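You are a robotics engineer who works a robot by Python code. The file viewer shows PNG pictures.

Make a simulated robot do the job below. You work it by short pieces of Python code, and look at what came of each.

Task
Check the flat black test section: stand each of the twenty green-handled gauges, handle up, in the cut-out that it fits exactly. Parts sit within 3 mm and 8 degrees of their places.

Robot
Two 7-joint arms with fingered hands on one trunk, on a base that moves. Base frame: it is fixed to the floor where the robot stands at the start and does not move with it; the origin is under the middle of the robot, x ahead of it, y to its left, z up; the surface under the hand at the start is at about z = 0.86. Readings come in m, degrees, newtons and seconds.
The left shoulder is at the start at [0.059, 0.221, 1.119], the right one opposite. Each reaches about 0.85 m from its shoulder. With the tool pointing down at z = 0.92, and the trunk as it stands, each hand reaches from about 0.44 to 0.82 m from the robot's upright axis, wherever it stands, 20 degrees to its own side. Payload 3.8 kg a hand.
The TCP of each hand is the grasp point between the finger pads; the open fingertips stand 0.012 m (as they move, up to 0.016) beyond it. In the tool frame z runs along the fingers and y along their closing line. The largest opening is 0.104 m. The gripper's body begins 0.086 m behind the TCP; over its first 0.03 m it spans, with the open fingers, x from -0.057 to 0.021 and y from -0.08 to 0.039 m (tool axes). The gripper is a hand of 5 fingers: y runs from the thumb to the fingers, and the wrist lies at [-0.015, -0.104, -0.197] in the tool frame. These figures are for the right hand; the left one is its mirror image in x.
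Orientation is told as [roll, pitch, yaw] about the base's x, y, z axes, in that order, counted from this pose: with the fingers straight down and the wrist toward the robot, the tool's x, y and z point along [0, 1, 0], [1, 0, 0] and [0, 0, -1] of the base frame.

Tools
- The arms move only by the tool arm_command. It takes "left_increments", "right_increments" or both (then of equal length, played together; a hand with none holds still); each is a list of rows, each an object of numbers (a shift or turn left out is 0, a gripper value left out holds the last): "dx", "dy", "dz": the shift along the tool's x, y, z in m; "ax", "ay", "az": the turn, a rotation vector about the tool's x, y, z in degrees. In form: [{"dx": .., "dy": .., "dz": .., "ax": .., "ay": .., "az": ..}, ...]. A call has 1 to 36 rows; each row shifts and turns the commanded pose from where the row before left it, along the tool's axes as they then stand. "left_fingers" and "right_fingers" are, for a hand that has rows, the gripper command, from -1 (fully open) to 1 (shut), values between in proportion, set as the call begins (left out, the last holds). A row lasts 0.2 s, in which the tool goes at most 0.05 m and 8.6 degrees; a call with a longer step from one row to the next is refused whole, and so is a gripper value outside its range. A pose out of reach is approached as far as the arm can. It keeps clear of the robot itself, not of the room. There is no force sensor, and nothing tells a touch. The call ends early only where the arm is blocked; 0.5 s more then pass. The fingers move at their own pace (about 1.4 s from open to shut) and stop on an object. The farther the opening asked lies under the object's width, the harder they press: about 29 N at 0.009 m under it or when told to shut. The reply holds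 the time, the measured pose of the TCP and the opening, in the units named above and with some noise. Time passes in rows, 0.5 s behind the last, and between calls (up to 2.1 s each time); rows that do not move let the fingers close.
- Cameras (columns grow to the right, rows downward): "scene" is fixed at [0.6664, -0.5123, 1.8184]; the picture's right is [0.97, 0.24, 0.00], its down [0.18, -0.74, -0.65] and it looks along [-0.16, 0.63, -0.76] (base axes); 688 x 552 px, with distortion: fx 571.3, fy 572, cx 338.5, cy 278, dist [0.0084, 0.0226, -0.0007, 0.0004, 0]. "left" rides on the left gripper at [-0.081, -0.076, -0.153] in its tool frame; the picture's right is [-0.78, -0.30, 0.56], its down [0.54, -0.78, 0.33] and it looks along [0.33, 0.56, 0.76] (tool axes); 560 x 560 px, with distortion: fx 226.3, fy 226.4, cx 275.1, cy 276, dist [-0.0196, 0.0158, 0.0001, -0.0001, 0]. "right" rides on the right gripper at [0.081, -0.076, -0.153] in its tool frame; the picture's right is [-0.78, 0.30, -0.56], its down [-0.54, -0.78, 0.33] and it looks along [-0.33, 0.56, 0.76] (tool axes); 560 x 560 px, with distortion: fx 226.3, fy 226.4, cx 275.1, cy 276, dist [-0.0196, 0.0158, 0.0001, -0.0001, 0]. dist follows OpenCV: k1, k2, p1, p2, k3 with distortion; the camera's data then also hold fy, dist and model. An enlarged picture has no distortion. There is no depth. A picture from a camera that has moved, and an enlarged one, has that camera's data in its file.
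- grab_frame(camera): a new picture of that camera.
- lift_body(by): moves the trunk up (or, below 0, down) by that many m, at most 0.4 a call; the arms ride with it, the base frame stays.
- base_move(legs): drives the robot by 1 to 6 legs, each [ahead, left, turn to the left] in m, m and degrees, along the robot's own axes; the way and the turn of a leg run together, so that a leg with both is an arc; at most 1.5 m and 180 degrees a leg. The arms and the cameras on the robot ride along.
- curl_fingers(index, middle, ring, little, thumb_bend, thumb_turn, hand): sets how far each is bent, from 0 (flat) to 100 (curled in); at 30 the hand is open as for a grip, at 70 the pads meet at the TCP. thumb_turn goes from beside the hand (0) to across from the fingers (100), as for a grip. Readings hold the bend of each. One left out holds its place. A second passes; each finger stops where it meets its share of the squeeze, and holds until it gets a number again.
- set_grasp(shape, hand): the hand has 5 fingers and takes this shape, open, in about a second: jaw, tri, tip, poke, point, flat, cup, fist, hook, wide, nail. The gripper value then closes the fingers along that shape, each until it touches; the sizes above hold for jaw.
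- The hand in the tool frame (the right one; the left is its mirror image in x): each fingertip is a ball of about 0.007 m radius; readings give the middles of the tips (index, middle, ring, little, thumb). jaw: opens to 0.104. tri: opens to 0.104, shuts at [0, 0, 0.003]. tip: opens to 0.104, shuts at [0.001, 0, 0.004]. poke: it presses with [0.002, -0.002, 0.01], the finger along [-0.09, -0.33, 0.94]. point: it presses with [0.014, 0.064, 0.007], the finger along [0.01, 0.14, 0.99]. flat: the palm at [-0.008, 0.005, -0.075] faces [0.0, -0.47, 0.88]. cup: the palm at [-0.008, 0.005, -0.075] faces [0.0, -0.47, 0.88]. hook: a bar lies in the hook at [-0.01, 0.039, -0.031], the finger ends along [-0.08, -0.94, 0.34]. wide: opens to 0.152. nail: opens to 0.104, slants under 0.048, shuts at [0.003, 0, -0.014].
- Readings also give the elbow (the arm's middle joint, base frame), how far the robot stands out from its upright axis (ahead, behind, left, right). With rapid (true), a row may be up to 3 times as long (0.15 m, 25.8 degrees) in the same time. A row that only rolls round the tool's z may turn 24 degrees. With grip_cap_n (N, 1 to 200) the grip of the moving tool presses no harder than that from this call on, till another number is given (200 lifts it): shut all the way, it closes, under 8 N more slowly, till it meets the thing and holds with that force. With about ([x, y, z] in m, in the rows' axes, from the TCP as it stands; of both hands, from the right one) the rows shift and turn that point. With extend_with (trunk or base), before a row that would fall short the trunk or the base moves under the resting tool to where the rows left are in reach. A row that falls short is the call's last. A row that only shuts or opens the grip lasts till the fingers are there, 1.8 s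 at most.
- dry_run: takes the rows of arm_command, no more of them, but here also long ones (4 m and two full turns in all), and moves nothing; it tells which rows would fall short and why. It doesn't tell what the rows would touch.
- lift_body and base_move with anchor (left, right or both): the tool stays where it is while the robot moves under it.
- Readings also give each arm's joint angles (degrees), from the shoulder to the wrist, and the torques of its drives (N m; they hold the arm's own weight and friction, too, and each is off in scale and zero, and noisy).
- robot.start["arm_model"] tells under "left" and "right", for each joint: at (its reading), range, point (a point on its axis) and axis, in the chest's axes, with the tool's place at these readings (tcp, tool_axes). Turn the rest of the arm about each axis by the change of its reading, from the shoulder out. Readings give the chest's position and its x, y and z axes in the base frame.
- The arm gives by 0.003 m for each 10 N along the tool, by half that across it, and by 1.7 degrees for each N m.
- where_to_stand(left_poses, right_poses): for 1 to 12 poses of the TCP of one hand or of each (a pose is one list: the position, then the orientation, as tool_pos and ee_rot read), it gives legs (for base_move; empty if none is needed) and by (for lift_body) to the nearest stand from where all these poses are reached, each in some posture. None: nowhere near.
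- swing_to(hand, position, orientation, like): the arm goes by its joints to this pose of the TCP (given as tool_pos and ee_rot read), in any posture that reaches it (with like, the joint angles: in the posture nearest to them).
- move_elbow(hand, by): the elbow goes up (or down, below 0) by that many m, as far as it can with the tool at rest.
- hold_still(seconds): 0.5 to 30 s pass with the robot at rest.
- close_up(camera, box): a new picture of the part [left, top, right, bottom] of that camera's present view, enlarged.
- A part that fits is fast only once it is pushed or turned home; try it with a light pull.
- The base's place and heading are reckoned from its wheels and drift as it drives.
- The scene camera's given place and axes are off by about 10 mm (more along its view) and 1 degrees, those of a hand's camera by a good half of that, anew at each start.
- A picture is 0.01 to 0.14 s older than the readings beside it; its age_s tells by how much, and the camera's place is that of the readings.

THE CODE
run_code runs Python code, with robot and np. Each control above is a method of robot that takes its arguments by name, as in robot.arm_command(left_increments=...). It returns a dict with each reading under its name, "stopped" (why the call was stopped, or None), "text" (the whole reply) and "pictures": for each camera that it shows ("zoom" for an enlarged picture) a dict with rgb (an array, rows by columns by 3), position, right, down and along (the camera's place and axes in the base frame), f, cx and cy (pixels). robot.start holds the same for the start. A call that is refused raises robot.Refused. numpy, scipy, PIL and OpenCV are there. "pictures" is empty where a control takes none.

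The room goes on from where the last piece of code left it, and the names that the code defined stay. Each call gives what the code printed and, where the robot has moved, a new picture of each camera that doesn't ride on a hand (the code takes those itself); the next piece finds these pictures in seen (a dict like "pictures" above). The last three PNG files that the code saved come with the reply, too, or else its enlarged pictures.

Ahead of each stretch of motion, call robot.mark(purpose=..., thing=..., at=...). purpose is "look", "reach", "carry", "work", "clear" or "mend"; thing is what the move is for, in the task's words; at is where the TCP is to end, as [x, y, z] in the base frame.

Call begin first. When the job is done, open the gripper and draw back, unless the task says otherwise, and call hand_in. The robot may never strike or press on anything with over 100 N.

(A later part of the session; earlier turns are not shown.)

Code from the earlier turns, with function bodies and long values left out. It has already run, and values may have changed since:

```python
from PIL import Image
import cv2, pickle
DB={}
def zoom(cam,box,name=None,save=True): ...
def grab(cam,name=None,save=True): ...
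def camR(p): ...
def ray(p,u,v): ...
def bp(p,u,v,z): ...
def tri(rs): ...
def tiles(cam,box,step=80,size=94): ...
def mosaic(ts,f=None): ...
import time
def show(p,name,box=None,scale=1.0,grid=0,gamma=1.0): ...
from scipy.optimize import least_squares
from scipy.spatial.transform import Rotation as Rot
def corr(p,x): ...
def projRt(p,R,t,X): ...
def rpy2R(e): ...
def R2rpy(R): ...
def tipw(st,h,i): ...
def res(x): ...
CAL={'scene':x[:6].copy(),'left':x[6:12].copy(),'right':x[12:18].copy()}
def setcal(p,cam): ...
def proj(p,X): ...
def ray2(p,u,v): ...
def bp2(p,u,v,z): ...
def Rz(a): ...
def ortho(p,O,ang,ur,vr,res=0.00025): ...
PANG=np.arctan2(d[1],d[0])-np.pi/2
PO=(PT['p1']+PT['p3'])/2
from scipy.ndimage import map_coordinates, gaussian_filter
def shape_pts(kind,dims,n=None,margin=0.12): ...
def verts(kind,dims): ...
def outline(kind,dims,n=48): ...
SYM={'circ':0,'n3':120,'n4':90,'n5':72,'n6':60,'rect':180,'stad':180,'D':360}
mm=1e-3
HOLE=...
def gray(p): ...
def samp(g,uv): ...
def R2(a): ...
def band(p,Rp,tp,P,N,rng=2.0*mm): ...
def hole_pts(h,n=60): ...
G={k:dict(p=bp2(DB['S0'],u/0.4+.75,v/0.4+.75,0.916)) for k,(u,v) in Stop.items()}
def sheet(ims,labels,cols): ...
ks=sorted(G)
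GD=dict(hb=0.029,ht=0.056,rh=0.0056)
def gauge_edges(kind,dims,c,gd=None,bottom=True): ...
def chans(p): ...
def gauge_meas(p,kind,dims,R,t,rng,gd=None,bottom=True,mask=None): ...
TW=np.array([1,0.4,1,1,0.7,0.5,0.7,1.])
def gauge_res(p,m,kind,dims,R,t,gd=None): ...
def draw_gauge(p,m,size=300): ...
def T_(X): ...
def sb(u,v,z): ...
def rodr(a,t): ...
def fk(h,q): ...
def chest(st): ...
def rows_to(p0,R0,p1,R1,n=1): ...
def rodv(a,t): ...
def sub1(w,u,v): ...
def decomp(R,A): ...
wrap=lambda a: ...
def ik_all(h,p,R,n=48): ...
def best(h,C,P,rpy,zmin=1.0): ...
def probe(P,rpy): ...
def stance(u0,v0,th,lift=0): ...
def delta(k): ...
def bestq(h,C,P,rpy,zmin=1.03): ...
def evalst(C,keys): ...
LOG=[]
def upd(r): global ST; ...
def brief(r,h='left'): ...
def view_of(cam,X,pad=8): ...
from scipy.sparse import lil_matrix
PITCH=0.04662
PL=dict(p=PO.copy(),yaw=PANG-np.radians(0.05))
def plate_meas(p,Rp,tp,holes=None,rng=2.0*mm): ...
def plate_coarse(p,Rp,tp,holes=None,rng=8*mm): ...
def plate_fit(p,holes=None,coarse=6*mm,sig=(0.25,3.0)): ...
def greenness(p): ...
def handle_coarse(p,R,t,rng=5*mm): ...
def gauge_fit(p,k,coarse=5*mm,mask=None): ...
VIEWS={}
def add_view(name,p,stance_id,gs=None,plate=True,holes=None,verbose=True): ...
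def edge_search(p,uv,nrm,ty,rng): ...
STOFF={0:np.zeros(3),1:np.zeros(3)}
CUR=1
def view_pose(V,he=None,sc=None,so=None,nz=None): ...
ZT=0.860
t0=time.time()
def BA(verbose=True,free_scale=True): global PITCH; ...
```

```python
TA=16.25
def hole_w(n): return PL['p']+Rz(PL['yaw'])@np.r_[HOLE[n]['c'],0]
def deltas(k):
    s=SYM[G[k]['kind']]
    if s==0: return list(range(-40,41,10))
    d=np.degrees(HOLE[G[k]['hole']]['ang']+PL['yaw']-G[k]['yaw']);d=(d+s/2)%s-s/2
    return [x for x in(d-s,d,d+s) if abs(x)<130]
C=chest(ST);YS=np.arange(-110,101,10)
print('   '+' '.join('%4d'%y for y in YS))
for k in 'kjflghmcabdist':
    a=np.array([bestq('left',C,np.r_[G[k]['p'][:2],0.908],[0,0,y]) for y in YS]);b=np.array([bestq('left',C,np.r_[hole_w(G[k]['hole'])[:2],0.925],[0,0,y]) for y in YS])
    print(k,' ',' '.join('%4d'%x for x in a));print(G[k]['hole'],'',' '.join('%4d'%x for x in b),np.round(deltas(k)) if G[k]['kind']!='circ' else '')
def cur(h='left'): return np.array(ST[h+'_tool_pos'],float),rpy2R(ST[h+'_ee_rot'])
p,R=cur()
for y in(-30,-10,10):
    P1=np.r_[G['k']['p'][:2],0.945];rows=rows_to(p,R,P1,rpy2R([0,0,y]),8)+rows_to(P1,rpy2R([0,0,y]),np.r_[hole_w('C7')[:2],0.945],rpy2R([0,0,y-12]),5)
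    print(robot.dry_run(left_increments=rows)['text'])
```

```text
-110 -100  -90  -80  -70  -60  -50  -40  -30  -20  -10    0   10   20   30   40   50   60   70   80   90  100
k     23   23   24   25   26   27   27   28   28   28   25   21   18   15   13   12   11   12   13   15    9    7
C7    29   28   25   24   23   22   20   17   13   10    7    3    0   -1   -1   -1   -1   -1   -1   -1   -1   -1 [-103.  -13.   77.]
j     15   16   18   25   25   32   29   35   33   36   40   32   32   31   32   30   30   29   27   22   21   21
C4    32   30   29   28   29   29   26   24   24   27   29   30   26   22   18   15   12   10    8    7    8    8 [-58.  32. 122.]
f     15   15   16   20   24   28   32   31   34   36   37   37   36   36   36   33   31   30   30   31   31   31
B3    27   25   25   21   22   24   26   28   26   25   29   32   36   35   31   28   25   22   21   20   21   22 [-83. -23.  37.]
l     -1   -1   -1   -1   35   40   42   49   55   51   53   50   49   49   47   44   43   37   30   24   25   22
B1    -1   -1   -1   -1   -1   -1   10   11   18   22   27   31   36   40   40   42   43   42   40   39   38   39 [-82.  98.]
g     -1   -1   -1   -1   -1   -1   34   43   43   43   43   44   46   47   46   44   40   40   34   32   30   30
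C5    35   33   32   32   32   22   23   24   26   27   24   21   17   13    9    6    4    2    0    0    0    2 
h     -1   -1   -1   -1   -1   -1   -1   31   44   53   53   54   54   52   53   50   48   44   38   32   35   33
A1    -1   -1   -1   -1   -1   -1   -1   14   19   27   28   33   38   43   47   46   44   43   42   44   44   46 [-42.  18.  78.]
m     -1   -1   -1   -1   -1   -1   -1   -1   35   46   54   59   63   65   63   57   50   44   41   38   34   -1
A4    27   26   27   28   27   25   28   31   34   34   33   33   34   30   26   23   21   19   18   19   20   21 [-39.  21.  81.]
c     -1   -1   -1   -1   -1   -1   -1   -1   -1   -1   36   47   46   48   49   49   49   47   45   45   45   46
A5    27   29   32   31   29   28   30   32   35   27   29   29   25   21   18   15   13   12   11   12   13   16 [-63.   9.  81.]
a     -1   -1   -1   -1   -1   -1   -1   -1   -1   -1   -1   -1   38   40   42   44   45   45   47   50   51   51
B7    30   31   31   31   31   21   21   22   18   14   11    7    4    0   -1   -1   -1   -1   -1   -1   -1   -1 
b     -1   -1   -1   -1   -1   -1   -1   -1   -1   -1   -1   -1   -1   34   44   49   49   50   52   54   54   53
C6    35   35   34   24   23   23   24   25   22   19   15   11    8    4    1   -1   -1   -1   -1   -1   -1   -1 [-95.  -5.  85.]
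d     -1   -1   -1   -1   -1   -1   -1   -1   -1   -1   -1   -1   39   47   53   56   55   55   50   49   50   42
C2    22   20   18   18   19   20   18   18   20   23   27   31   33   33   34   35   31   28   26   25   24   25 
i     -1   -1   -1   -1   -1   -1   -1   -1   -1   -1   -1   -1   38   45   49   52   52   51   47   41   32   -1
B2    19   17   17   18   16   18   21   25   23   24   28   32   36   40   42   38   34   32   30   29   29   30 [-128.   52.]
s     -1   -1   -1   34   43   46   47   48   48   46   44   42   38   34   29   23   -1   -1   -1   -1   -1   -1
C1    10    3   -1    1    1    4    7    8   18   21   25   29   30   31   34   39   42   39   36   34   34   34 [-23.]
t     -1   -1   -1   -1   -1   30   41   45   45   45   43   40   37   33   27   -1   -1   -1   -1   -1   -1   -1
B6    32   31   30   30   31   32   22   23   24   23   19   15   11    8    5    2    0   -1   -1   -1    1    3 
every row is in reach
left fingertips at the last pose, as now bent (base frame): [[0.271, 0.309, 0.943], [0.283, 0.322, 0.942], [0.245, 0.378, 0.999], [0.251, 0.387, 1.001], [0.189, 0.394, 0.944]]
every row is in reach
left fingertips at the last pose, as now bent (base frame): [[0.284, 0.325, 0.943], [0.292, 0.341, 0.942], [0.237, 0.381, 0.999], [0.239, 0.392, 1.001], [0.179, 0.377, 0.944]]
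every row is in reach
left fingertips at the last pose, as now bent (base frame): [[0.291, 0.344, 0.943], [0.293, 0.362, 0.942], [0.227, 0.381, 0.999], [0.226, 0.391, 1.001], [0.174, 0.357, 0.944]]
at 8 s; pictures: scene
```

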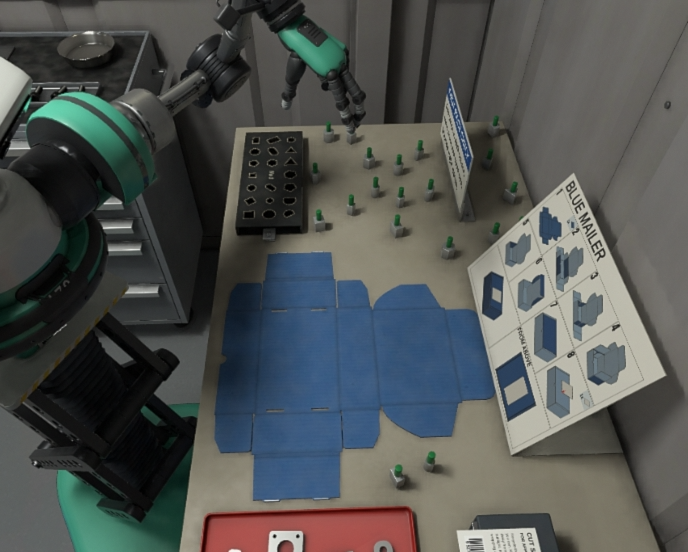

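```python
from scipy.spatial.transform import Slerp
def make_path(p0,R0,wps,acc=0.014,wmax=8.0,vend=None):
    """wps: list of (pos,R,blend,vmax per row). returns list of (pos,R), one for each row"""
    P=[np.array(p0,float)]+[np.array(w[0],float) for w in wps];Rv=[np.zeros(3)];Rs=[R0]+[w[1] for w in wps]
    for i in range(1,len(Rs)): Rv.append(Rv[-1]+Rot.from_matrix(Rs[i]@Rs[i-1].T).as_rotvec())
    L=np.array([max(np.linalg.norm(P[i+1]-P[i]),1e-6) for i in range(len(wps))]);S=np.r_[0,np.cumsum(L)]
    def lin(s):
        i=min(max(np.searchsorted(S,s,'right')-1,0),len(L)-1);f=(s-S[i])/L[i]
        return P[i]+(P[i+1]-P[i])*f,Rot.from_rotvec((Rv[i+1]-Rv[i])*f).as_matrix()@Rs[i],wps[i][3]
    ss=np.unique(np.concatenate([np.linspace(S[i],S[i+1],max(30,int(L[i]/0.002))) for i in range(len(L))]));D=[]
    for s in ss:
        p,R,v=lin(s)
        for i in range(1,len(wps)):
            b=wps[i-1][2];b0=min(b,L[i-1]*(0.5 if i>1 else 0.9));b1=min(b,L[i]*(0.5 if i<len(wps)-1 else 0.9))
            if b>0 and S[i]-b0<s<S[i]+b1:
                f=(s-S[i]+b0)/(b0+b1);a,Ra,_=lin(S[i]-b0);c,Rc_,_=lin(S[i]+b1);p=(1-f)**2*a+2*f*(1-f)*P[i]+f*f*c
                R=Rot.from_rotvec((1-f)**2*Rot.from_matrix(Ra@Rs[i].T).as_rotvec()+f*f*Rot.from_matrix(Rc_@Rs[i].T).as_rotvec()).as_matrix()@Rs[i]
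        D.append((p,R,v))
    X=np.array([d[0] for d in D]);RR=Rot.from_matrix(np.array([d[1] for d in D]));ds=np.linalg.norm(np.diff(X,axis=0),axis=1);da=np.degrees((RR[1:]*RR[:-1].inv()).magnitude())
    de=np.maximum(np.maximum(ds,da*0.046/wmax*0.6),1e-9);vl=np.array([d[2] for d in D[1:]])
    v=de/np.maximum(np.maximum(ds/vl,da/wmax),1e-12);v=np.minimum(v,0.2);v[0]=min(v[0],acc*0.35);v[-1]=min(v[-1],vend or acc*0.25)
    for i in range(1,len(v)): v[i]=min(v[i],np.sqrt(v[i-1]**2+2*acc*de[i]))
    for i in range(len(v)-2,-1,-1): v[i]=min(v[i],np.sqrt(v[i+1]**2+2*acc*de[i]))
    T=np.r_[0,np.cumsum(de/v)]+np.arange(len(X))*1e-9;n=int(np.ceil(T[-1]-1e-6));tt=np.linspace(0,T[-1],n+1)[1:];sl=Slerp(T,RR)
    return [(np.array([np.interp(t,T,X[:,j]) for j in range(3)]),sl(min(t,T[-1])).as_matrix()) for t in tt]
def path_rows(p0,R0,path):
    rows=[]
    for p,R in path: rows+=rows_to(p0,R0,p,R,1);p0,R0=p,R
    return rows
CMD=None
def go(wps,fingers=None,pre=0,cap=None,dry=False,start=None,acc=0.014,vend=None,**kw):
    global CMD
    p0,R0=start or cur();path=make_path(p0,R0,wps,acc=acc,vend=vend);rows=[dict(dx=0.0)]*pre+path_rows(p0,R0,path)
    assert len(rows)<=36,len(rows)
    t=robot.dry_run(left_increments=rows)['text']
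    if dry or 'every row is in reach' not in t: print(len(rows),'rows; DRY:',t.split('\n')[0]);return None
    a=dict(left_increments=rows,**kw)
    if fingers is not None: a['left_fingers']=float(fingers)
    if cap is not None: a['grip_cap_n']=cap
    r=upd(robot.arm_command(**a));CMD=path[-1];p,R=cur()
    print(len(rows),'rows; err mm',((p-path[-1][0])/mm).round(1),'deg',np.degrees(Rot.from_matrix(R@path[-1][1].T).as_rotvec()).round(2));brief(r);return r
def mark(purpose,thing,at): robot.mark(purpose=purpose,thing=thing,at=[round(float(x),4) for x in at])
def Y(y): return rpy2R([0,0,y])
NAME={'circ':'round','n3':'triangular','n4':'square','n5':'five-sided','n6':'six-sided','rect':'rectangular','stad':'oblong','D':'D-shaped'}
def gname(k): return NAME[G[k]['kind']]+' green-handled gauge'
k='k';P1=G[k]['p']+[0,0,0.047+0.04]
mark('reach',gname(k),G[k]['p']+[0,0,0.047])
r=go([(P1+[0,0,0.08],Y(-25),0.08,0.045),(P1,Y(-25),0,0.03)],fingers=0.35)
print(ST['left_fingertips'],ST['left_bend'])
```

```text
13 rows; err mm [ 0.3 -1.3  1.2] deg [0.08 0.18 0.2 ]
t 11.1 stopped None [0.3935, 0.3796, 0.9497] [0.0, 0.2, -24.8] w 0.0333 q [-29.0, 31.3, 62.9, 115.8, 73.4, -87.6, -37.7] elb [0.0239, 0.3217, 1.0226] ch [0.013, -0.0821, 1.2285]
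[[-0.0093, 0.0242, 0.0039], [0.0088, 0.0239, 0.0039], [0.0252, -0.0066, -0.0544], [0.0366, -0.0076, -0.0621], [0.0, -0.0249, 0.003]] [57.0, 57.0, 95.0, 96.0, 58.0, 100.0]
at 11 s; pictures: scene
```

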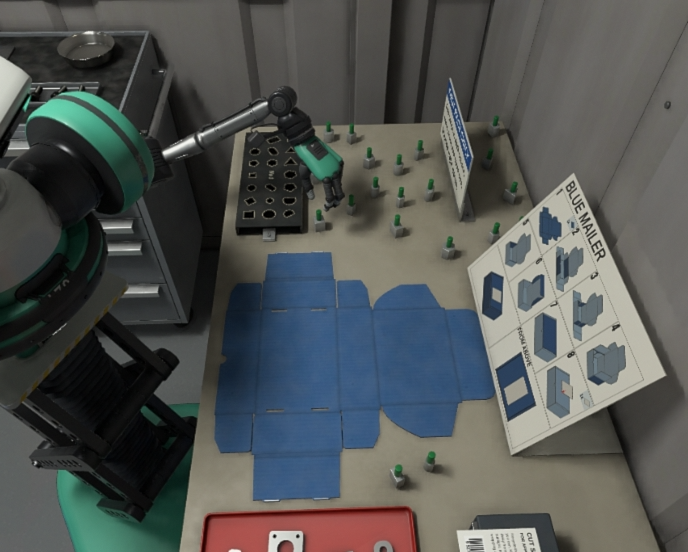

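```python
def tips(st=None,h='left'):
    st=st or ST;return np.array(st[h+'_tool_pos'])+np.array(st[h+'_fingertips'])@rpy2R(st[h+'_ee_rot']).T
def plate_pts(names=None): return np.array([hole_w(n)+d for n in names or HOLE for d in([.017,.017,0],[-.017,-.017,0],[.017,-.017,0],[-.017,.017,0])])
DB['L2']=setcal(mosaic(tiles('left',[215,230,500,560])),'left');DB['L2']['st']=LOG[-1]
DB['S3']=view_of('scene',np.vstack([tips(),G['k']['p']]))
V=add_view('L2',DB['L2'],1,'kjlf')
def draw_tips(p,im,st=None):
    for X in tips(st):
        u=proj(p,X)[0];rr=0.007*p['f']/((X-p['t'])@p['R'][:,2]);cv2.circle(im,(int(u[0]*8),int(u[1]*8)),int(rr*8),(255,255,0),1,cv2.LINE_AA,3)
    return im
show(draw_tips(DB['L2'],DB['L2']['rgb'].copy()),'a',scale=0.7);show(draw_tips(DB['S3'],DB['S3']['rgb'].copy()),'b',scale=1.5)
show(draw_gauge(DB['L2'],V['g']['k'],900),'c');
```

```text
L2 plate [-0.   -0.22  0.05  1.58  0.33 -1.06] 218 0.24 0.98 0.00102
   k [1.3 0.3] -0.8 frac 0.93 rms 0.42 sc 0.97
   f [ 1.4 -0.2] 1.1 frac 0.73 rms 0.57 sc 0.97
at 11 s; pictures: a.png, b.png, c.png
```

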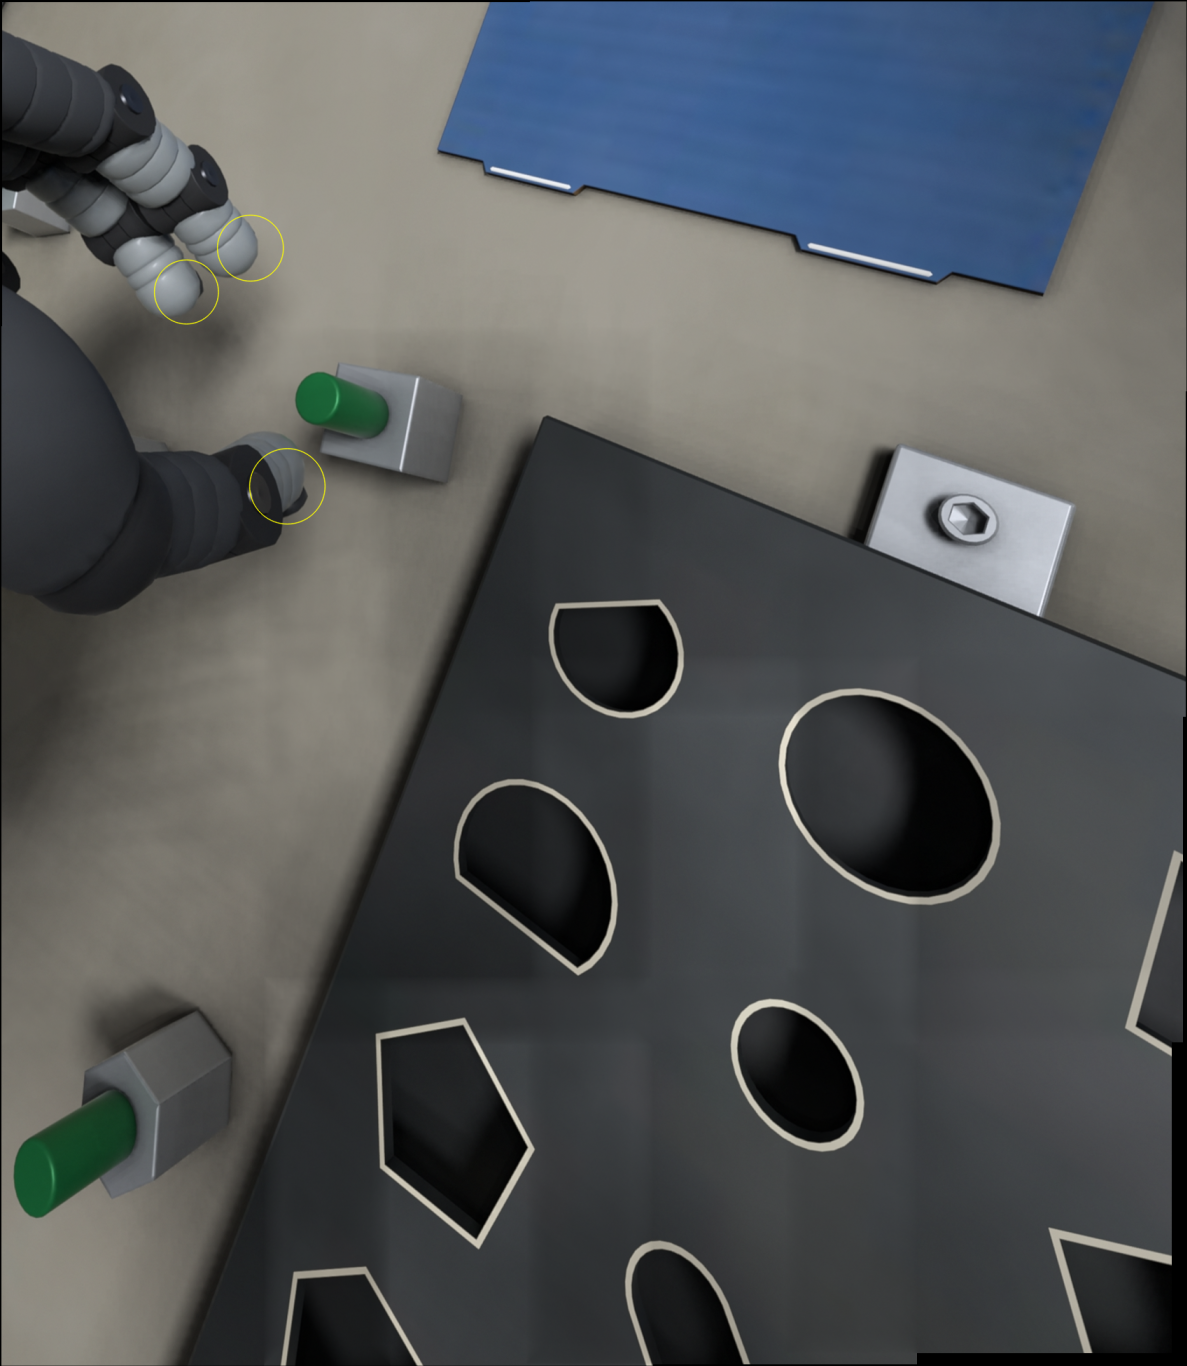

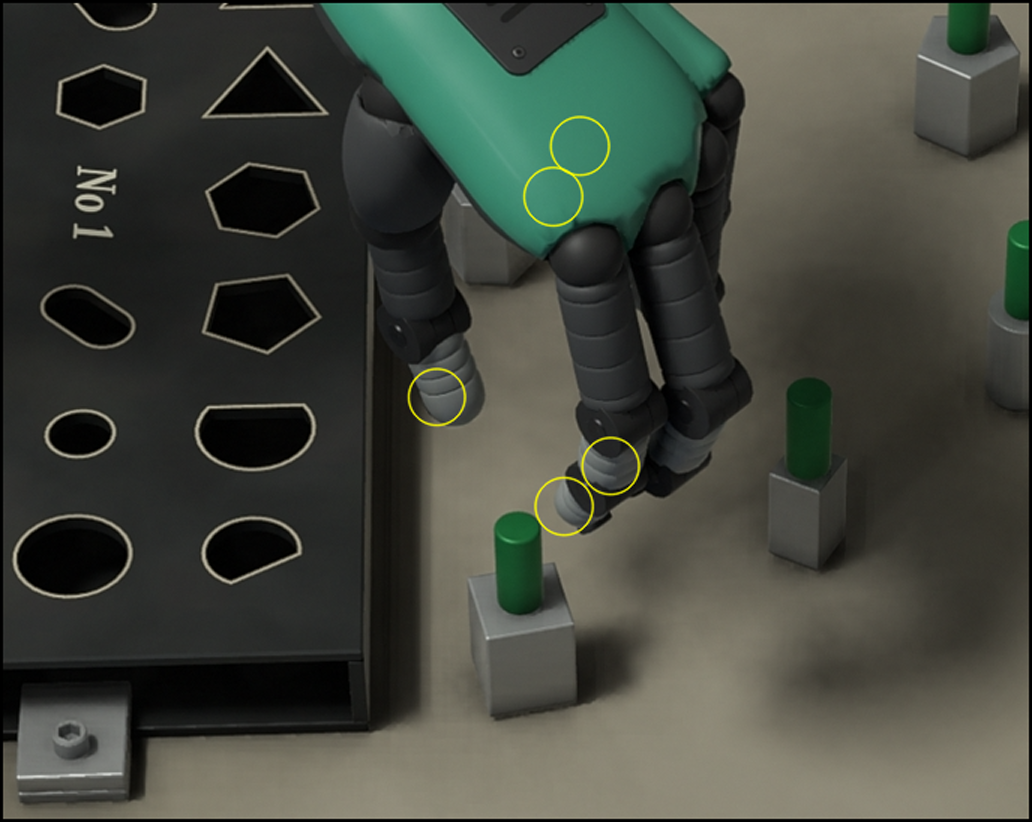

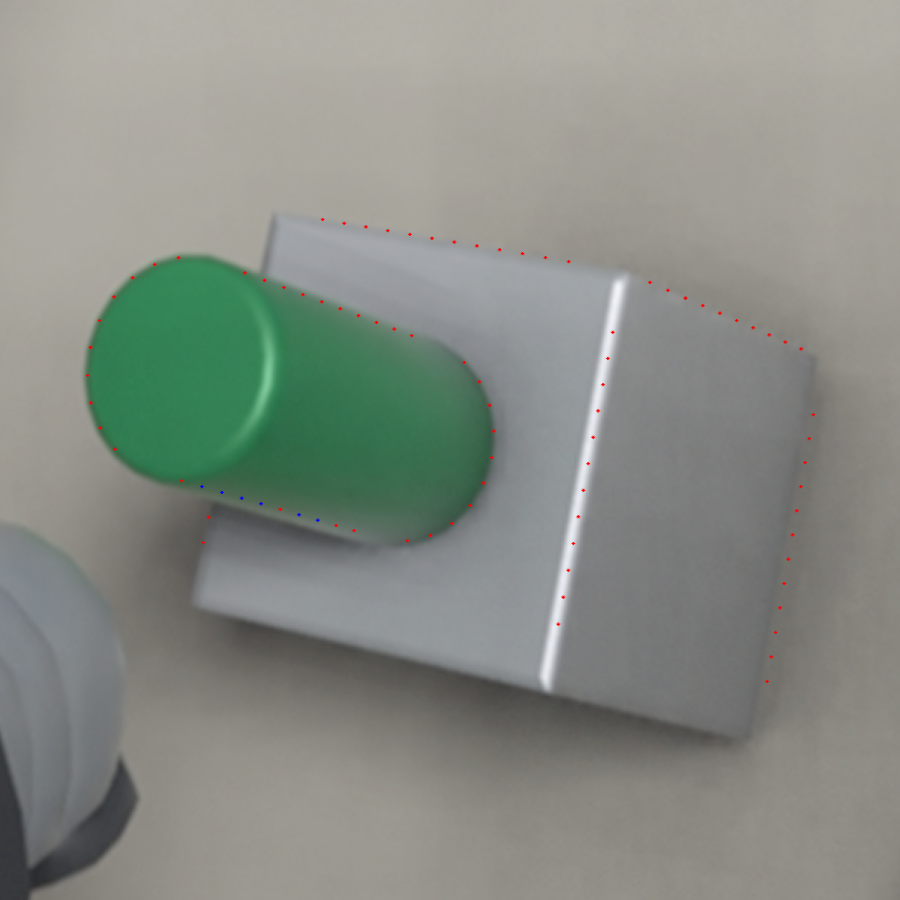

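```python
def gridshow(p,box,scale,name,step=20,gamma=0.7):
    c=show(p,None,box,scale,gamma=gamma).copy()
    for x in range((box[0]//step+1)*step,box[2],step):
        X=int((x-box[0]+.5)*scale);cv2.line(c,(X,0),(X,12),(255,255,0),1);cv2.putText(c,str(x),(X-14,24),0,0.4,(255,255,0),1)
    for y in range((box[1]//step+1)*step,box[3],step):
        Y_=int((y-box[1]+.5)*scale);cv2.line(c,(0,Y_),(12,Y_),(255,255,0),1);cv2.putText(c,str(y),(14,Y_+4),0,0.4,(255,255,0),1)
    Image.fromarray(c).save(name+'.png')
gridshow(DB['L2'],[140,240,500,780],2.5,'a');gridshow(DB['S3'],[240,200,480,380],5,'b');gridshow(DB['S2'],[520,580,1040,810],3,'c')
```

```text
at 11 s; pictures: a.png, b.png, c.png
```

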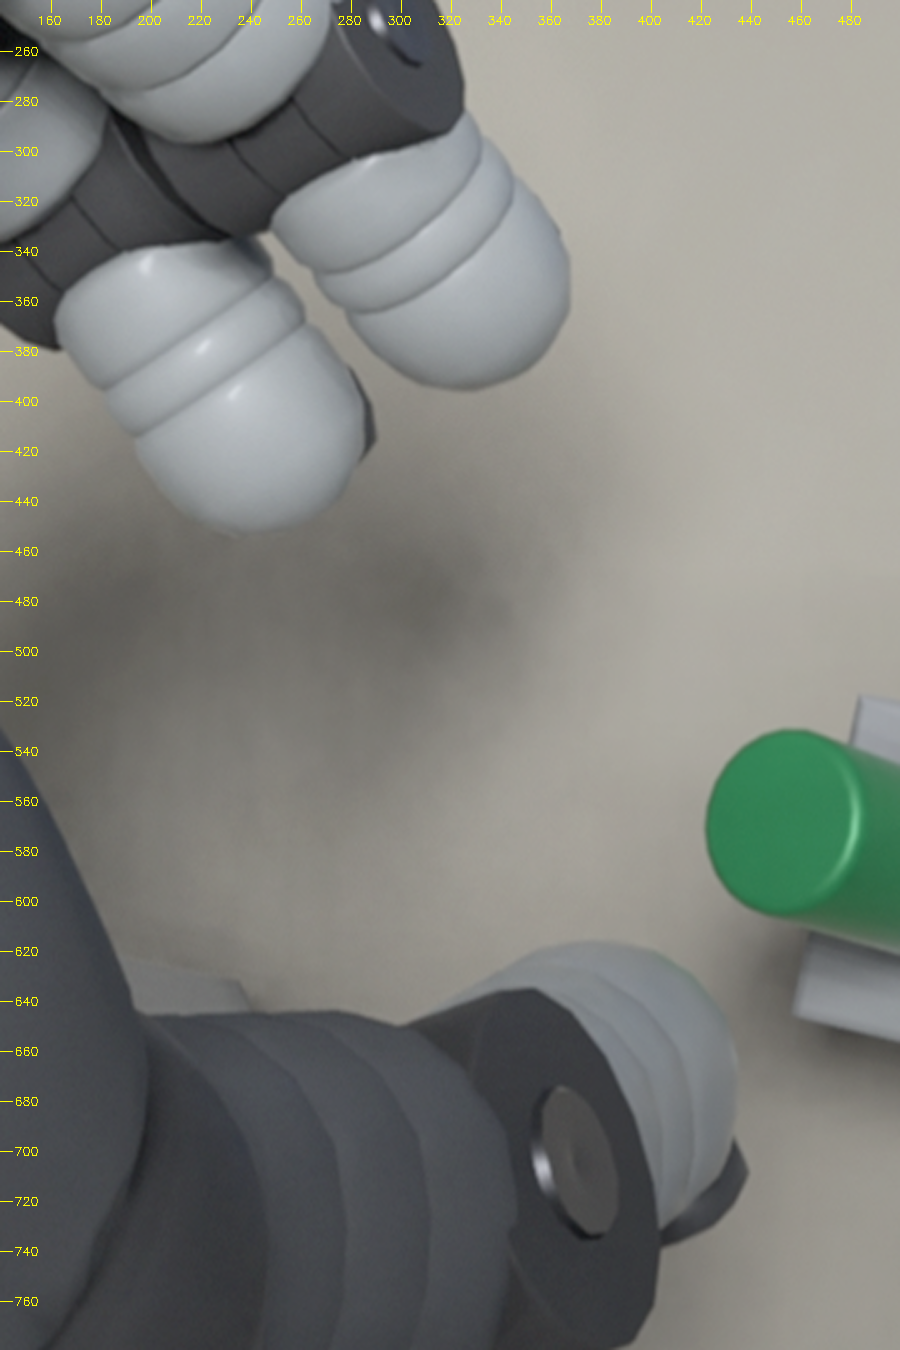

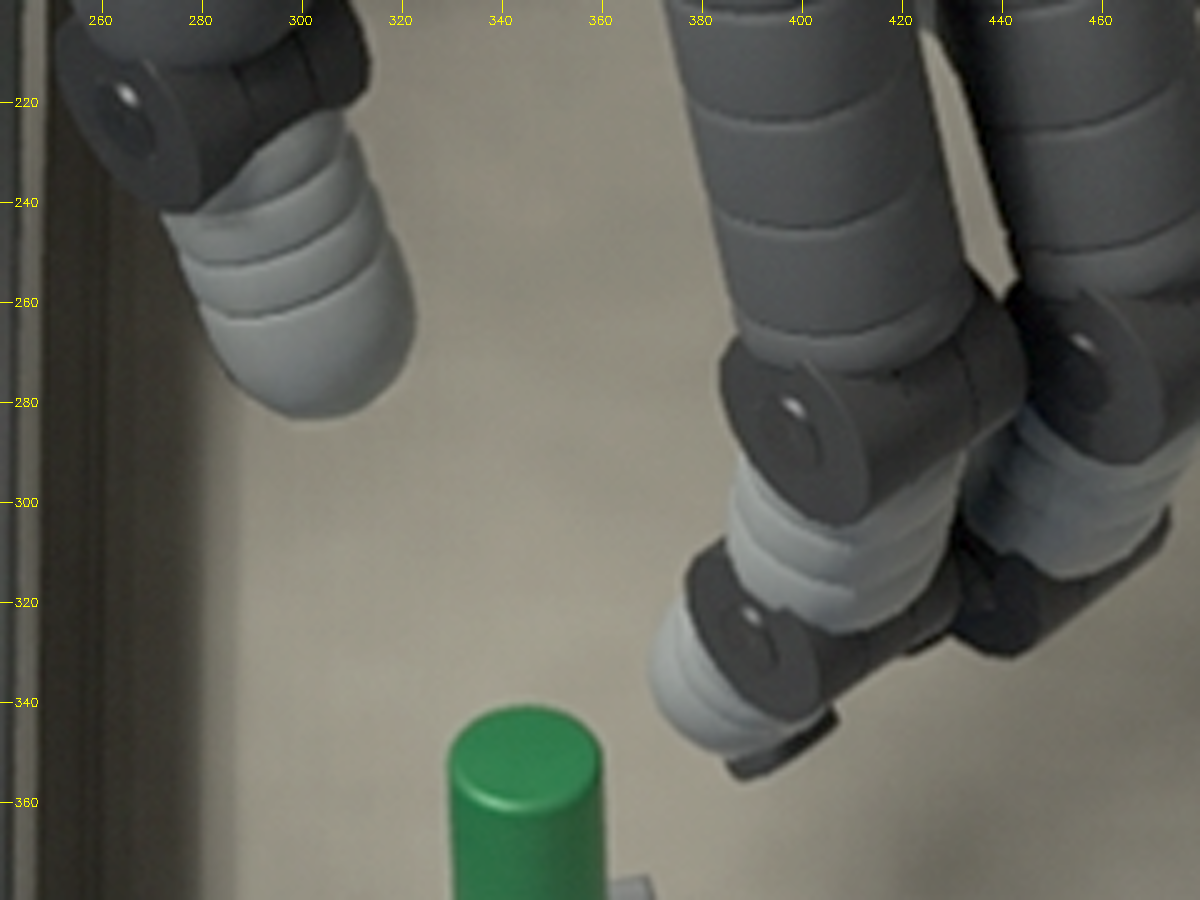

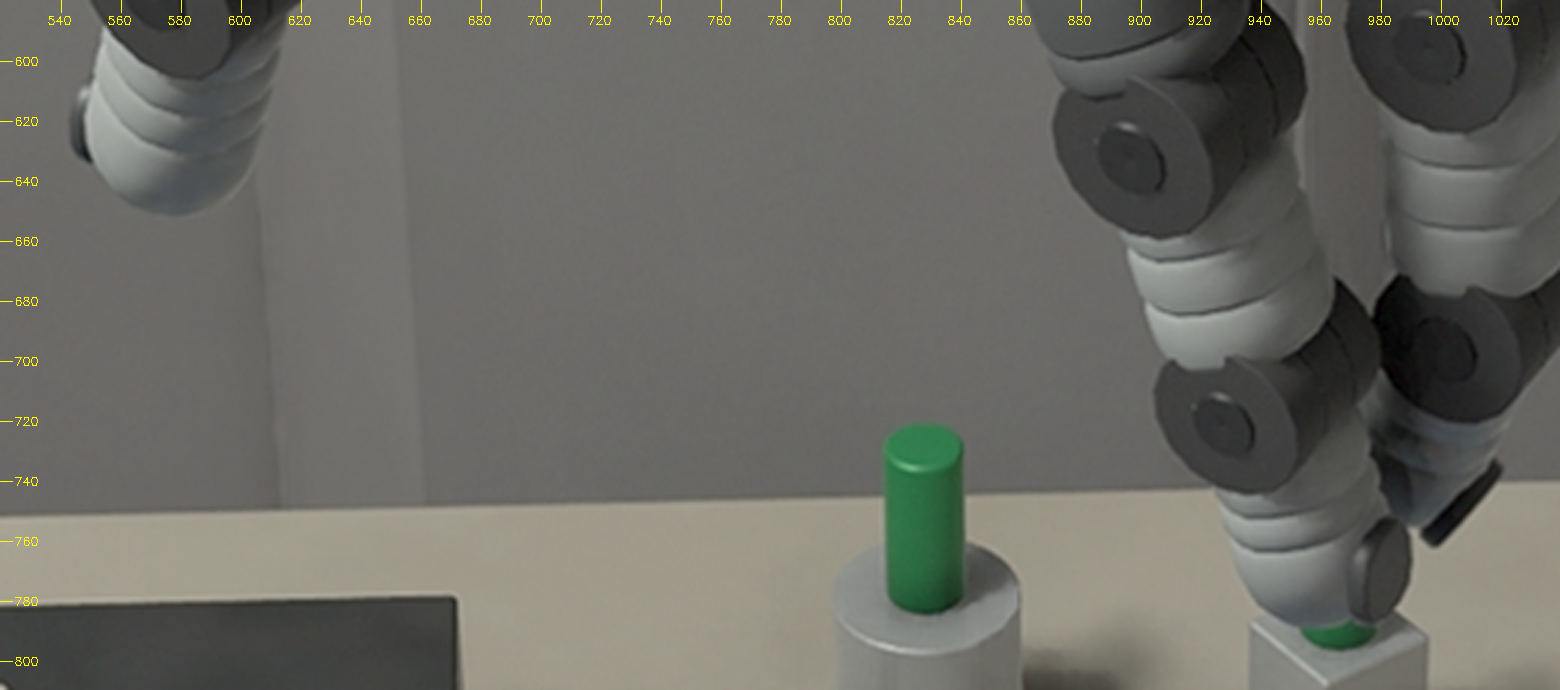

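```python
import inspect
DB['S2']['st']=DB['L1']['st']
TIPOBS=[('L2',0,(322,349.5)),('L2',1,(240.5,407)),('L2',4,(379.5,671)),('S3',4,(302,262.5)),('S3',0,(389,332)),('S2',4,(577,623)),('S2',0,(956,763))]
TIPST={}
def tip_res(he,sc,so):
    r=[]
    for n,i,uv in TIPOBS:
        p=DB[n];X=tips(p['st'])[i]
        if p['cam']=='scene':
            o=so.get(TIPST.get(n,1),np.zeros(3));X=Rz(o[2])@X+np.r_[o[:2],0]
        R,t=corr(p,he if p['cam']=='left' else sc);r.append((projRt(p,R,t,X)[0]-uv)*((X-t)@R[:,2])/p['f']/(0.4*mm if p['cam']=='left' else 0.6*mm))
    return np.concatenate(r)
def gauge_edges(kind,dims,c,gd=None,bottom=True):
    gd=gd or GD;hb,ht,rh=gd['hb'],gd['ht'],gd['rh']
    P=[];T=[];ty=[];vis=[]
    def add(p,t,y,v): P.append(p);T.append(t);ty.extend([y]*len(p));vis.append(np.broadcast_to(v,len(p)))
    p2,n2=shape_pts(kind,dims,48,0.12);t3=np.c_[-n2[:,1],n2[:,0],np.zeros(len(p2))]
    facing=((c[:2]-p2)*n2).sum(1)/np.linalg.norm(c-[0,0,hb])
    add(np.c_[p2,np.full(len(p2),hb)],t3,0,(facing<0.005)|(facing>0.05))
    for i in np.where(facing>0.005)[0]: ty[i]=5
    add(np.c_[p2,np.zeros(len(p2))],t3,1,(facing>0.08)&bottom)
    zs=np.linspace(0.12,0.88,10)
    def vert(q,z0,z1,y,v): add(np.c_[np.tile(q,(len(zs),1)),z0+(z1-z0)*zs],np.tile([0,0,1.],(len(zs),1)),y,v)
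    def tang(cc,r):
        d=c[:2]-cc;L=np.linalg.norm(d);a=np.arctan2(d[1],d[0]);b=np.arccos(min(1,r/L));return [(cc+r*np.array([np.cos(a+s*b),np.sin(a+s*b)]),a+s*b) for s in(1,-1)]
    def vok(a,b): return max(a,b)>0 and (min(abs(a),abs(b))>0.12 or (a*b<0 and max(a,b)>0.2))
    if kind in('n3','n4','n5','n6','rect'):
        V=verts(kind,dims);E=np.roll(V,-1,0)-V;Nn=np.c_[E[:,1],-E[:,0]];Nn/=np.linalg.norm(Nn,axis=1)[:,None]
        fc=((c[:2]-V)*Nn).sum(1)/np.linalg.norm(c[:2]-V,axis=1)
        for i in range(len(V)):
            a,b=fc[i-1],fc[i]; vert(V[i],0,hb,2 if a*b<0 else 6,vok(a,b))
    elif kind=='circ':
        for q,a in tang(np.zeros(2),dims[0]): vert(q,0,hb,2,True)
    elif kind=='stad':
        for s in(1,-1):
            for q,a in tang(np.array([s*(dims[0]-dims[1]),0]),dims[1]): vert(q,0,hb,2,s*np.cos(a)>0)
    else:
        r,f=dims
        for q,a in tang(np.zeros(2),r): vert(q,0,hb,2,q[0]<f)
        for s in(1,-1):
            q=np.array([f,s*np.sqrt(r*r-f*f)]);d=(c[:2]-q)/np.linalg.norm(c[:2]-q);a=d[0];b=d@q/r
            vert(q,0,hb,2 if a*b<0 else 6,vok(a,b))
    nb=sum(len(p) for p in P)
    for q,a in tang(np.zeros(2),rh): vert(q,hb,ht,3,True)
    a=np.arange(24)*2*np.pi/24;nn=np.c_[np.cos(a),np.sin(a)];tt=np.c_[-nn[:,1],nn[:,0],0*a];fc=nn@c[:2]/np.linalg.norm(c[:2])
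    add(np.c_[rh*nn,np.full(24,hb)],tt,7,fc>0.25)
    add(np.c_[rh*nn,np.full(24,ht)],tt,4,fc<-0.25)
    P=np.vstack(P);T=np.vstack(T);vis=np.concatenate(vis).copy();ty=np.array(ty)
    for z in np.linspace(hb,ht,12):
        Q=P[:nb]+(c-P[:nb])*((z-P[:nb,2])/(c[2]-P[:nb,2]))[:,None]
        vis[:nb]&=np.linalg.norm(Q[:,:2],axis=1)>rh+0.8*mm
    return P,T,ty,vis
def BA(verbose=True,free_scale=True):
    global PITCH
    hv=[n for n,V in VIEWS.items() if V['p']['cam']=='left'];sts=[s for s in STOFF if s!=CUR];gk=sorted({k for V in VIEWS.values() for k in V['g']})
    idx={};x0=[]
    def reg(n,v): idx[n]=np.arange(len(x0),len(x0)+len(v));x0.extend(v)
    K=1000.
    reg('he',CAL['left']*K);reg('sc',CAL['scene']*K);reg('pl',np.r_[PL['p'],PL['yaw']]*K);reg('s',[0.]);reg('zt',[ZT*K]);reg('gd',[0.,0.])
    for s in sts: reg(('so',s),STOFF[s]*K)
    for n in hv: reg(('nz',n),VIEWS[n]['noise']*K)
    for k in gk: reg(('g',k),np.r_[G[k].get('p0',G[k]['p'])[:2],G[k].get('yaw0',G[k]['yaw'])]*K)
    x0=np.array(x0);blocks=[]
    for n,V in VIEWS.items():
        p=V['p'];vi=np.r_[idx['sc']] if p['cam']=='scene' else np.r_[idx['he'],idx[('nz',n)],idx.get(('so',V['stance']),[])].astype(int)
        if V['plate'] is not None:
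            m=V['plate'];blocks.append((n,None,m['P']*PITCH/m.setdefault('pitch',PITCH),m['q'],m['nr'],np.full(len(m['P']),1/0.6),None,np.r_[vi,idx['pl'],idx['s']]))
        for k,m in V['g'].items():
            P=gauge_edges(G[k]['kind'],G[k]['dims'],m['c'])[0][m['ok']];ty=m['ty'][m['ok']];sg=max(0.9,0.3*mm*p['f']/np.linalg.norm(m['c']))
            wz=np.c_[np.interp(P[:,2],[0,GD['hb'],GD['ht']],[0,1,0]),np.interp(P[:,2],[0,GD['hb'],GD['ht']],[0,0,1])]
            blocks.append((n,k,P,m['q'][m['ok']],m['nr'][m['ok']],TW[ty]/sg,wz,np.r_[vi,idx[('g',k)],idx['s'],idx['zt'],idx['gd']]))
    def pri(x):
        r=[x[idx['he']]/np.r_[[10]*3,[6]*3],x[idx['sc']]/np.r_[[20]*3,[12]*3],x[idx['s']]/(20 if free_scale else 1e-3),(x[idx['zt']]-860)/4,x[idx['gd']]/2]
        r+=[x[idx[('so',s)]]/[5,5,8] for s in sts]+[x[idx[('nz',n)]]/np.r_[[1.2]*3,[0.4]*3] for n in hv]+[(x[idx[('g',k)]][2:]-x0[idx[('g',k)]][2:])/200 for k in gk]
        r.append(tip_res(x[idx['he']]/K,x[idx['sc']]/K,{s:x[idx[('so',s)]]/K for s in sts}))
        return np.concatenate(r)
    def fun(x):
        y=x/K;ps={n:view_pose(V,y[idx['he']],y[idx['sc']],y[idx[('so',V['stance'])]] if ('so',V['stance']) in idx else np.zeros(3),y[idx[('nz',n)]] if n in hv else None) for n,V in VIEWS.items()};s=1+y[idx['s']][0];r=[]
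        for n,k,P,q,nr,w,wz,_ in blocks:
            if k is None: a=y[idx['pl']];X=P*s@Rz(a[3]).T+a[:3]
            else: a=y[idx[('g',k)]];P2=P*s;P2[:,2]+=wz@y[idx['gd']];X=P2@Rz(a[2]).T+[a[0],a[1],y[idx['zt']][0]]
            r.append(((projRt(VIEWS[n]['p'],*ps[n],X)-q)*nr).sum(1)*w)
        return np.concatenate(r+[pri(x)])
    N=len(fun(x0));S=lil_matrix((N,len(x0)),dtype=int);o=0
    for b in blocks: S[o:o+len(b[2]),b[-1]]=1;o+=len(b[2])
    p0_=pri(x0)
    for j in range(len(x0)): d=x0.copy();d[j]+=1;S[o+np.where(pri(d)!=p0_)[0],j]=1
    from scipy.optimize._numdiff import approx_derivative,group_columns
    from scipy.sparse import diags
    S=S.tocsr();grp=group_columns(S);x=x0.copy()
    for it in range(8):
        r=fun(x);w=np.ones(N);w[:o]=1/(1+(r[:o]/(max(1,2*np.median(np.abs(r[:o])))*[10,4,2,1,1,1,1,1][it]))**2)
        J=approx_derivative(fun,x,method='3-point',abs_step=1e-2,sparsity=(S,grp));H=(J.T@diags(w)@J).toarray();dx=-np.linalg.solve(H+1e-6*np.eye(len(x)),J.T@(w*r));x=x+dx
        if np.abs(dx[:18]).max()<0.03 and it>3: break
    sd=np.sqrt(np.diag(np.linalg.inv(H+1e-6*np.eye(len(x)))));y=x/K;s=1+y[idx['s']][0]
    CAL['left']=y[idx['he']];CAL['scene']=y[idx['sc']];PL['p']=y[idx['pl']][:3];PL['yaw']=y[idx['pl']][3];globals()['ZT']=y[idx['zt']][0]
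    PITCH*=s
    for h in HOLE.values(): h['c']=h['c']*s;h['dims']=h['dims']*s
    for k in ks:
        G[k]['dims']=G[k]['dims']*s
        if not G[k].get('moved'): G[k]['p'][2]=ZT
    GD.update(hb=GD['hb']*s+y[idx['gd']][0],ht=GD['ht']*s+y[idx['gd']][1],rh=GD['rh']*s)
    for t in sts: STOFF[t]=y[idx[('so',t)]]
    for n in hv: VIEWS[n]['noise']=y[idx[('nz',n)]]
    for k in gk:
        a=y[idx[('g',k)]];G[k]['p0']=np.r_[a[:2],ZT];G[k]['yaw0']=a[2] if G[k]['kind']!='circ' else 0
        if not G[k].get('moved'): G[k]['p']=G[k]['p0'].copy();G[k]['yaw']=G[k]['yaw0']
    for V in VIEWS.values(): V['p']['R'],V['p']['t']=view_pose(V)
    if verbose:
        for n in('he','sc','pl','s','zt'): print(n,x[idx[n]].round(2),'+-',sd[idx[n]].round(2))
        print('pitch',PITCH,{k:float(round(v/mm,2)) for k,v in GD.items()},'rms',r.std(),{t:(STOFF[t]*K).round(1) for t in sts},it)
        print('tips',r[-2*len(TIPOBS):].round(1))
        for n in hv[-8:]: print('  nz',n,x[idx[('nz',n)]].round(2))
def readd():
    for n,V in list(VIEWS.items()):
        nz=V['noise'];add_view(n,V['p'],V['stance'],list(V['g']),plate=V['plate'] is not None,verbose=False)['noise']=nz
readd();BA();readd();BA()
print(G['k']['p'],np.degrees(G['k']['yaw']),ST['left_tool_pos'])
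```

```text
he [10.18  7.34  8.12  5.52  3.81 -4.8 ] +- [1.48 1.08 1.91 0.27 0.4  0.54]
sc [-18.86  -3.59   1.76  -7.73   7.77   0.79] +- [0.18 1.48 1.79 1.97 0.42 1.5 ]
pl [234.87 500.74 889.58 274.76] +- [0.57 0.66 0.53 2.32]
s [3.14] +- [1.36]
zt [860.71] +- [0.56]
pitch 0.04615925208968304 {'hb': 28.96, 'ht': 54.28, 'rh': 5.6} rms 0.4564115759000286 {0: array([ 0.3,  0.3, -1.1])} 4
tips [ 1.8 -1.5 -0.8  0.4 -1.   1.3  0.4 -0.3 -0.4  1.3  0.8  0.4 -0.8 -1. ]
  nz L0 [ 0.48 -1.29 -0.02  0.    0.   -0.2 ]
  nz L1 [ 0.25 -0.42  0.39 -0.11  0.31  0.34]
  nz L2 [-0.2   1.74 -0.39  0.12 -0.38 -0.23]
he [10.13  7.35  8.    5.51  3.8  -4.8 ] +- [1.48 1.08 1.91 0.27 0.4  0.54]
sc [-18.83  -3.63   1.66  -7.68   7.8    0.85] +- [0.18 1.48 1.79 1.97 0.42 1.5 ]
pl [234.86 500.71 889.59 274.86] +- [0.57 0.66 0.53 2.32]
s [-0.03] +- [1.36]
zt [860.81] +- [0.56]
pitch 0.046158030689987625 {'hb': 28.88, 'ht': 54.2, 'rh': 5.6} rms 0.45331126697576757 {0: array([ 0.3,  0.3, -1.1])} 7
tips [ 1.8 -1.5 -0.8  0.4 -1.   1.3  0.4 -0.3 -0.4  1.3  0.8  0.4 -0.8 -1. ]
  nz L0 [ 0.55 -1.29 -0.02  0.    0.   -0.2 ]
  nz L1 [ 0.31 -0.47  0.37 -0.12  0.3   0.35]
  nz L2 [-0.3   1.83 -0.37  0.13 -0.37 -0.23]
[0.3891 0.3791 0.8608] -151.7983969134193 [0.3935, 0.3796, 0.9497]
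at 11 s; pictures: none, as the robot has not moved
```

```python
PINCH=np.array([-0.0002,0.0013]);GZ=0.047
def nominal(p): q=dict(p);q['R'],q['t']=corr(p,CAL[p['cam']]);return q
def locate(p,k):
    q=nominal(p);m=gauge_fit(q,k);pt,R=cur();print(k,'seen at',m['t'],'map diff',((m['t']-G[k]['p'])/mm).round(1),'yaw',round(np.degrees(m['yaw']),1),'map',round(np.degrees(G[k]['yaw']),1),'frac %.2f rms %.2f'%(m['frac'],m['rms']),'in tool',((m['t']+[0,0,GZ]-pt)@R/mm).round(1));m['view']=q;return m
k='k';m=locate(DB['L2'],k);Rg=Y(-25);Pg=m['t']+[0,0,GZ]-Rg@np.r_[PINCH,0]
r=go([(Pg+[0,0,0.02],Rg,0.01,0.02),(Pg,Rg,0,0.012)])
p=view_of('left',[G[k]['p'],G[k]['p']+[0,0,0.055],*tips()[[0,1,4]]]);m=locate(p,k);DB['L3']=p
s=view_of('scene',[G[k]['p'],G[k]['p']+[0,0,0.055]]);DB['S4']=s
show(draw_tips(p,p['rgb'].copy()),'a',scale=1.5);show(draw_tips(s,s['rgb'].copy()),'b',scale=1.5);print(ST['left_fingertips'])
```

```text
k seen at [0.3891 0.3795 0.8608] map diff [0.  0.4 0. ] yaw -152.3 map -151.8 frac 0.82 rms 0.50 in tool [-1.9 -3.8 41.9]
4 rows; err mm [-0.6  0.6  0.5] deg [-0.22 -0.23 -0.2 ]
t 12.2 stopped None [0.3874, 0.3808, 0.9083] [-0.1, -0.3, -25.2] w 0.0333 q [-29.6, 27.2, 59.9, 113.4, 71.8, -83.2, -43.4] elb [0.0107, 0.3028, 1.011] ch [0.013, -0.0821, 1.2285]
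k seen at [0.389  0.3798 0.8608] map diff [-0.1  0.7  0. ] yaw -152.1 map -151.8 frac 0.90 rms 0.52 in tool [-0.2  1.8  0.5]
[[-0.0093, 0.0242, 0.0039], [0.0088, 0.0239, 0.0039], [0.0252, -0.0066, -0.0544], [0.0366, -0.0076, -0.0621], [0.0, -0.0249, 0.003]]
at 12 s; pictures: scene, a.png, b.png
```

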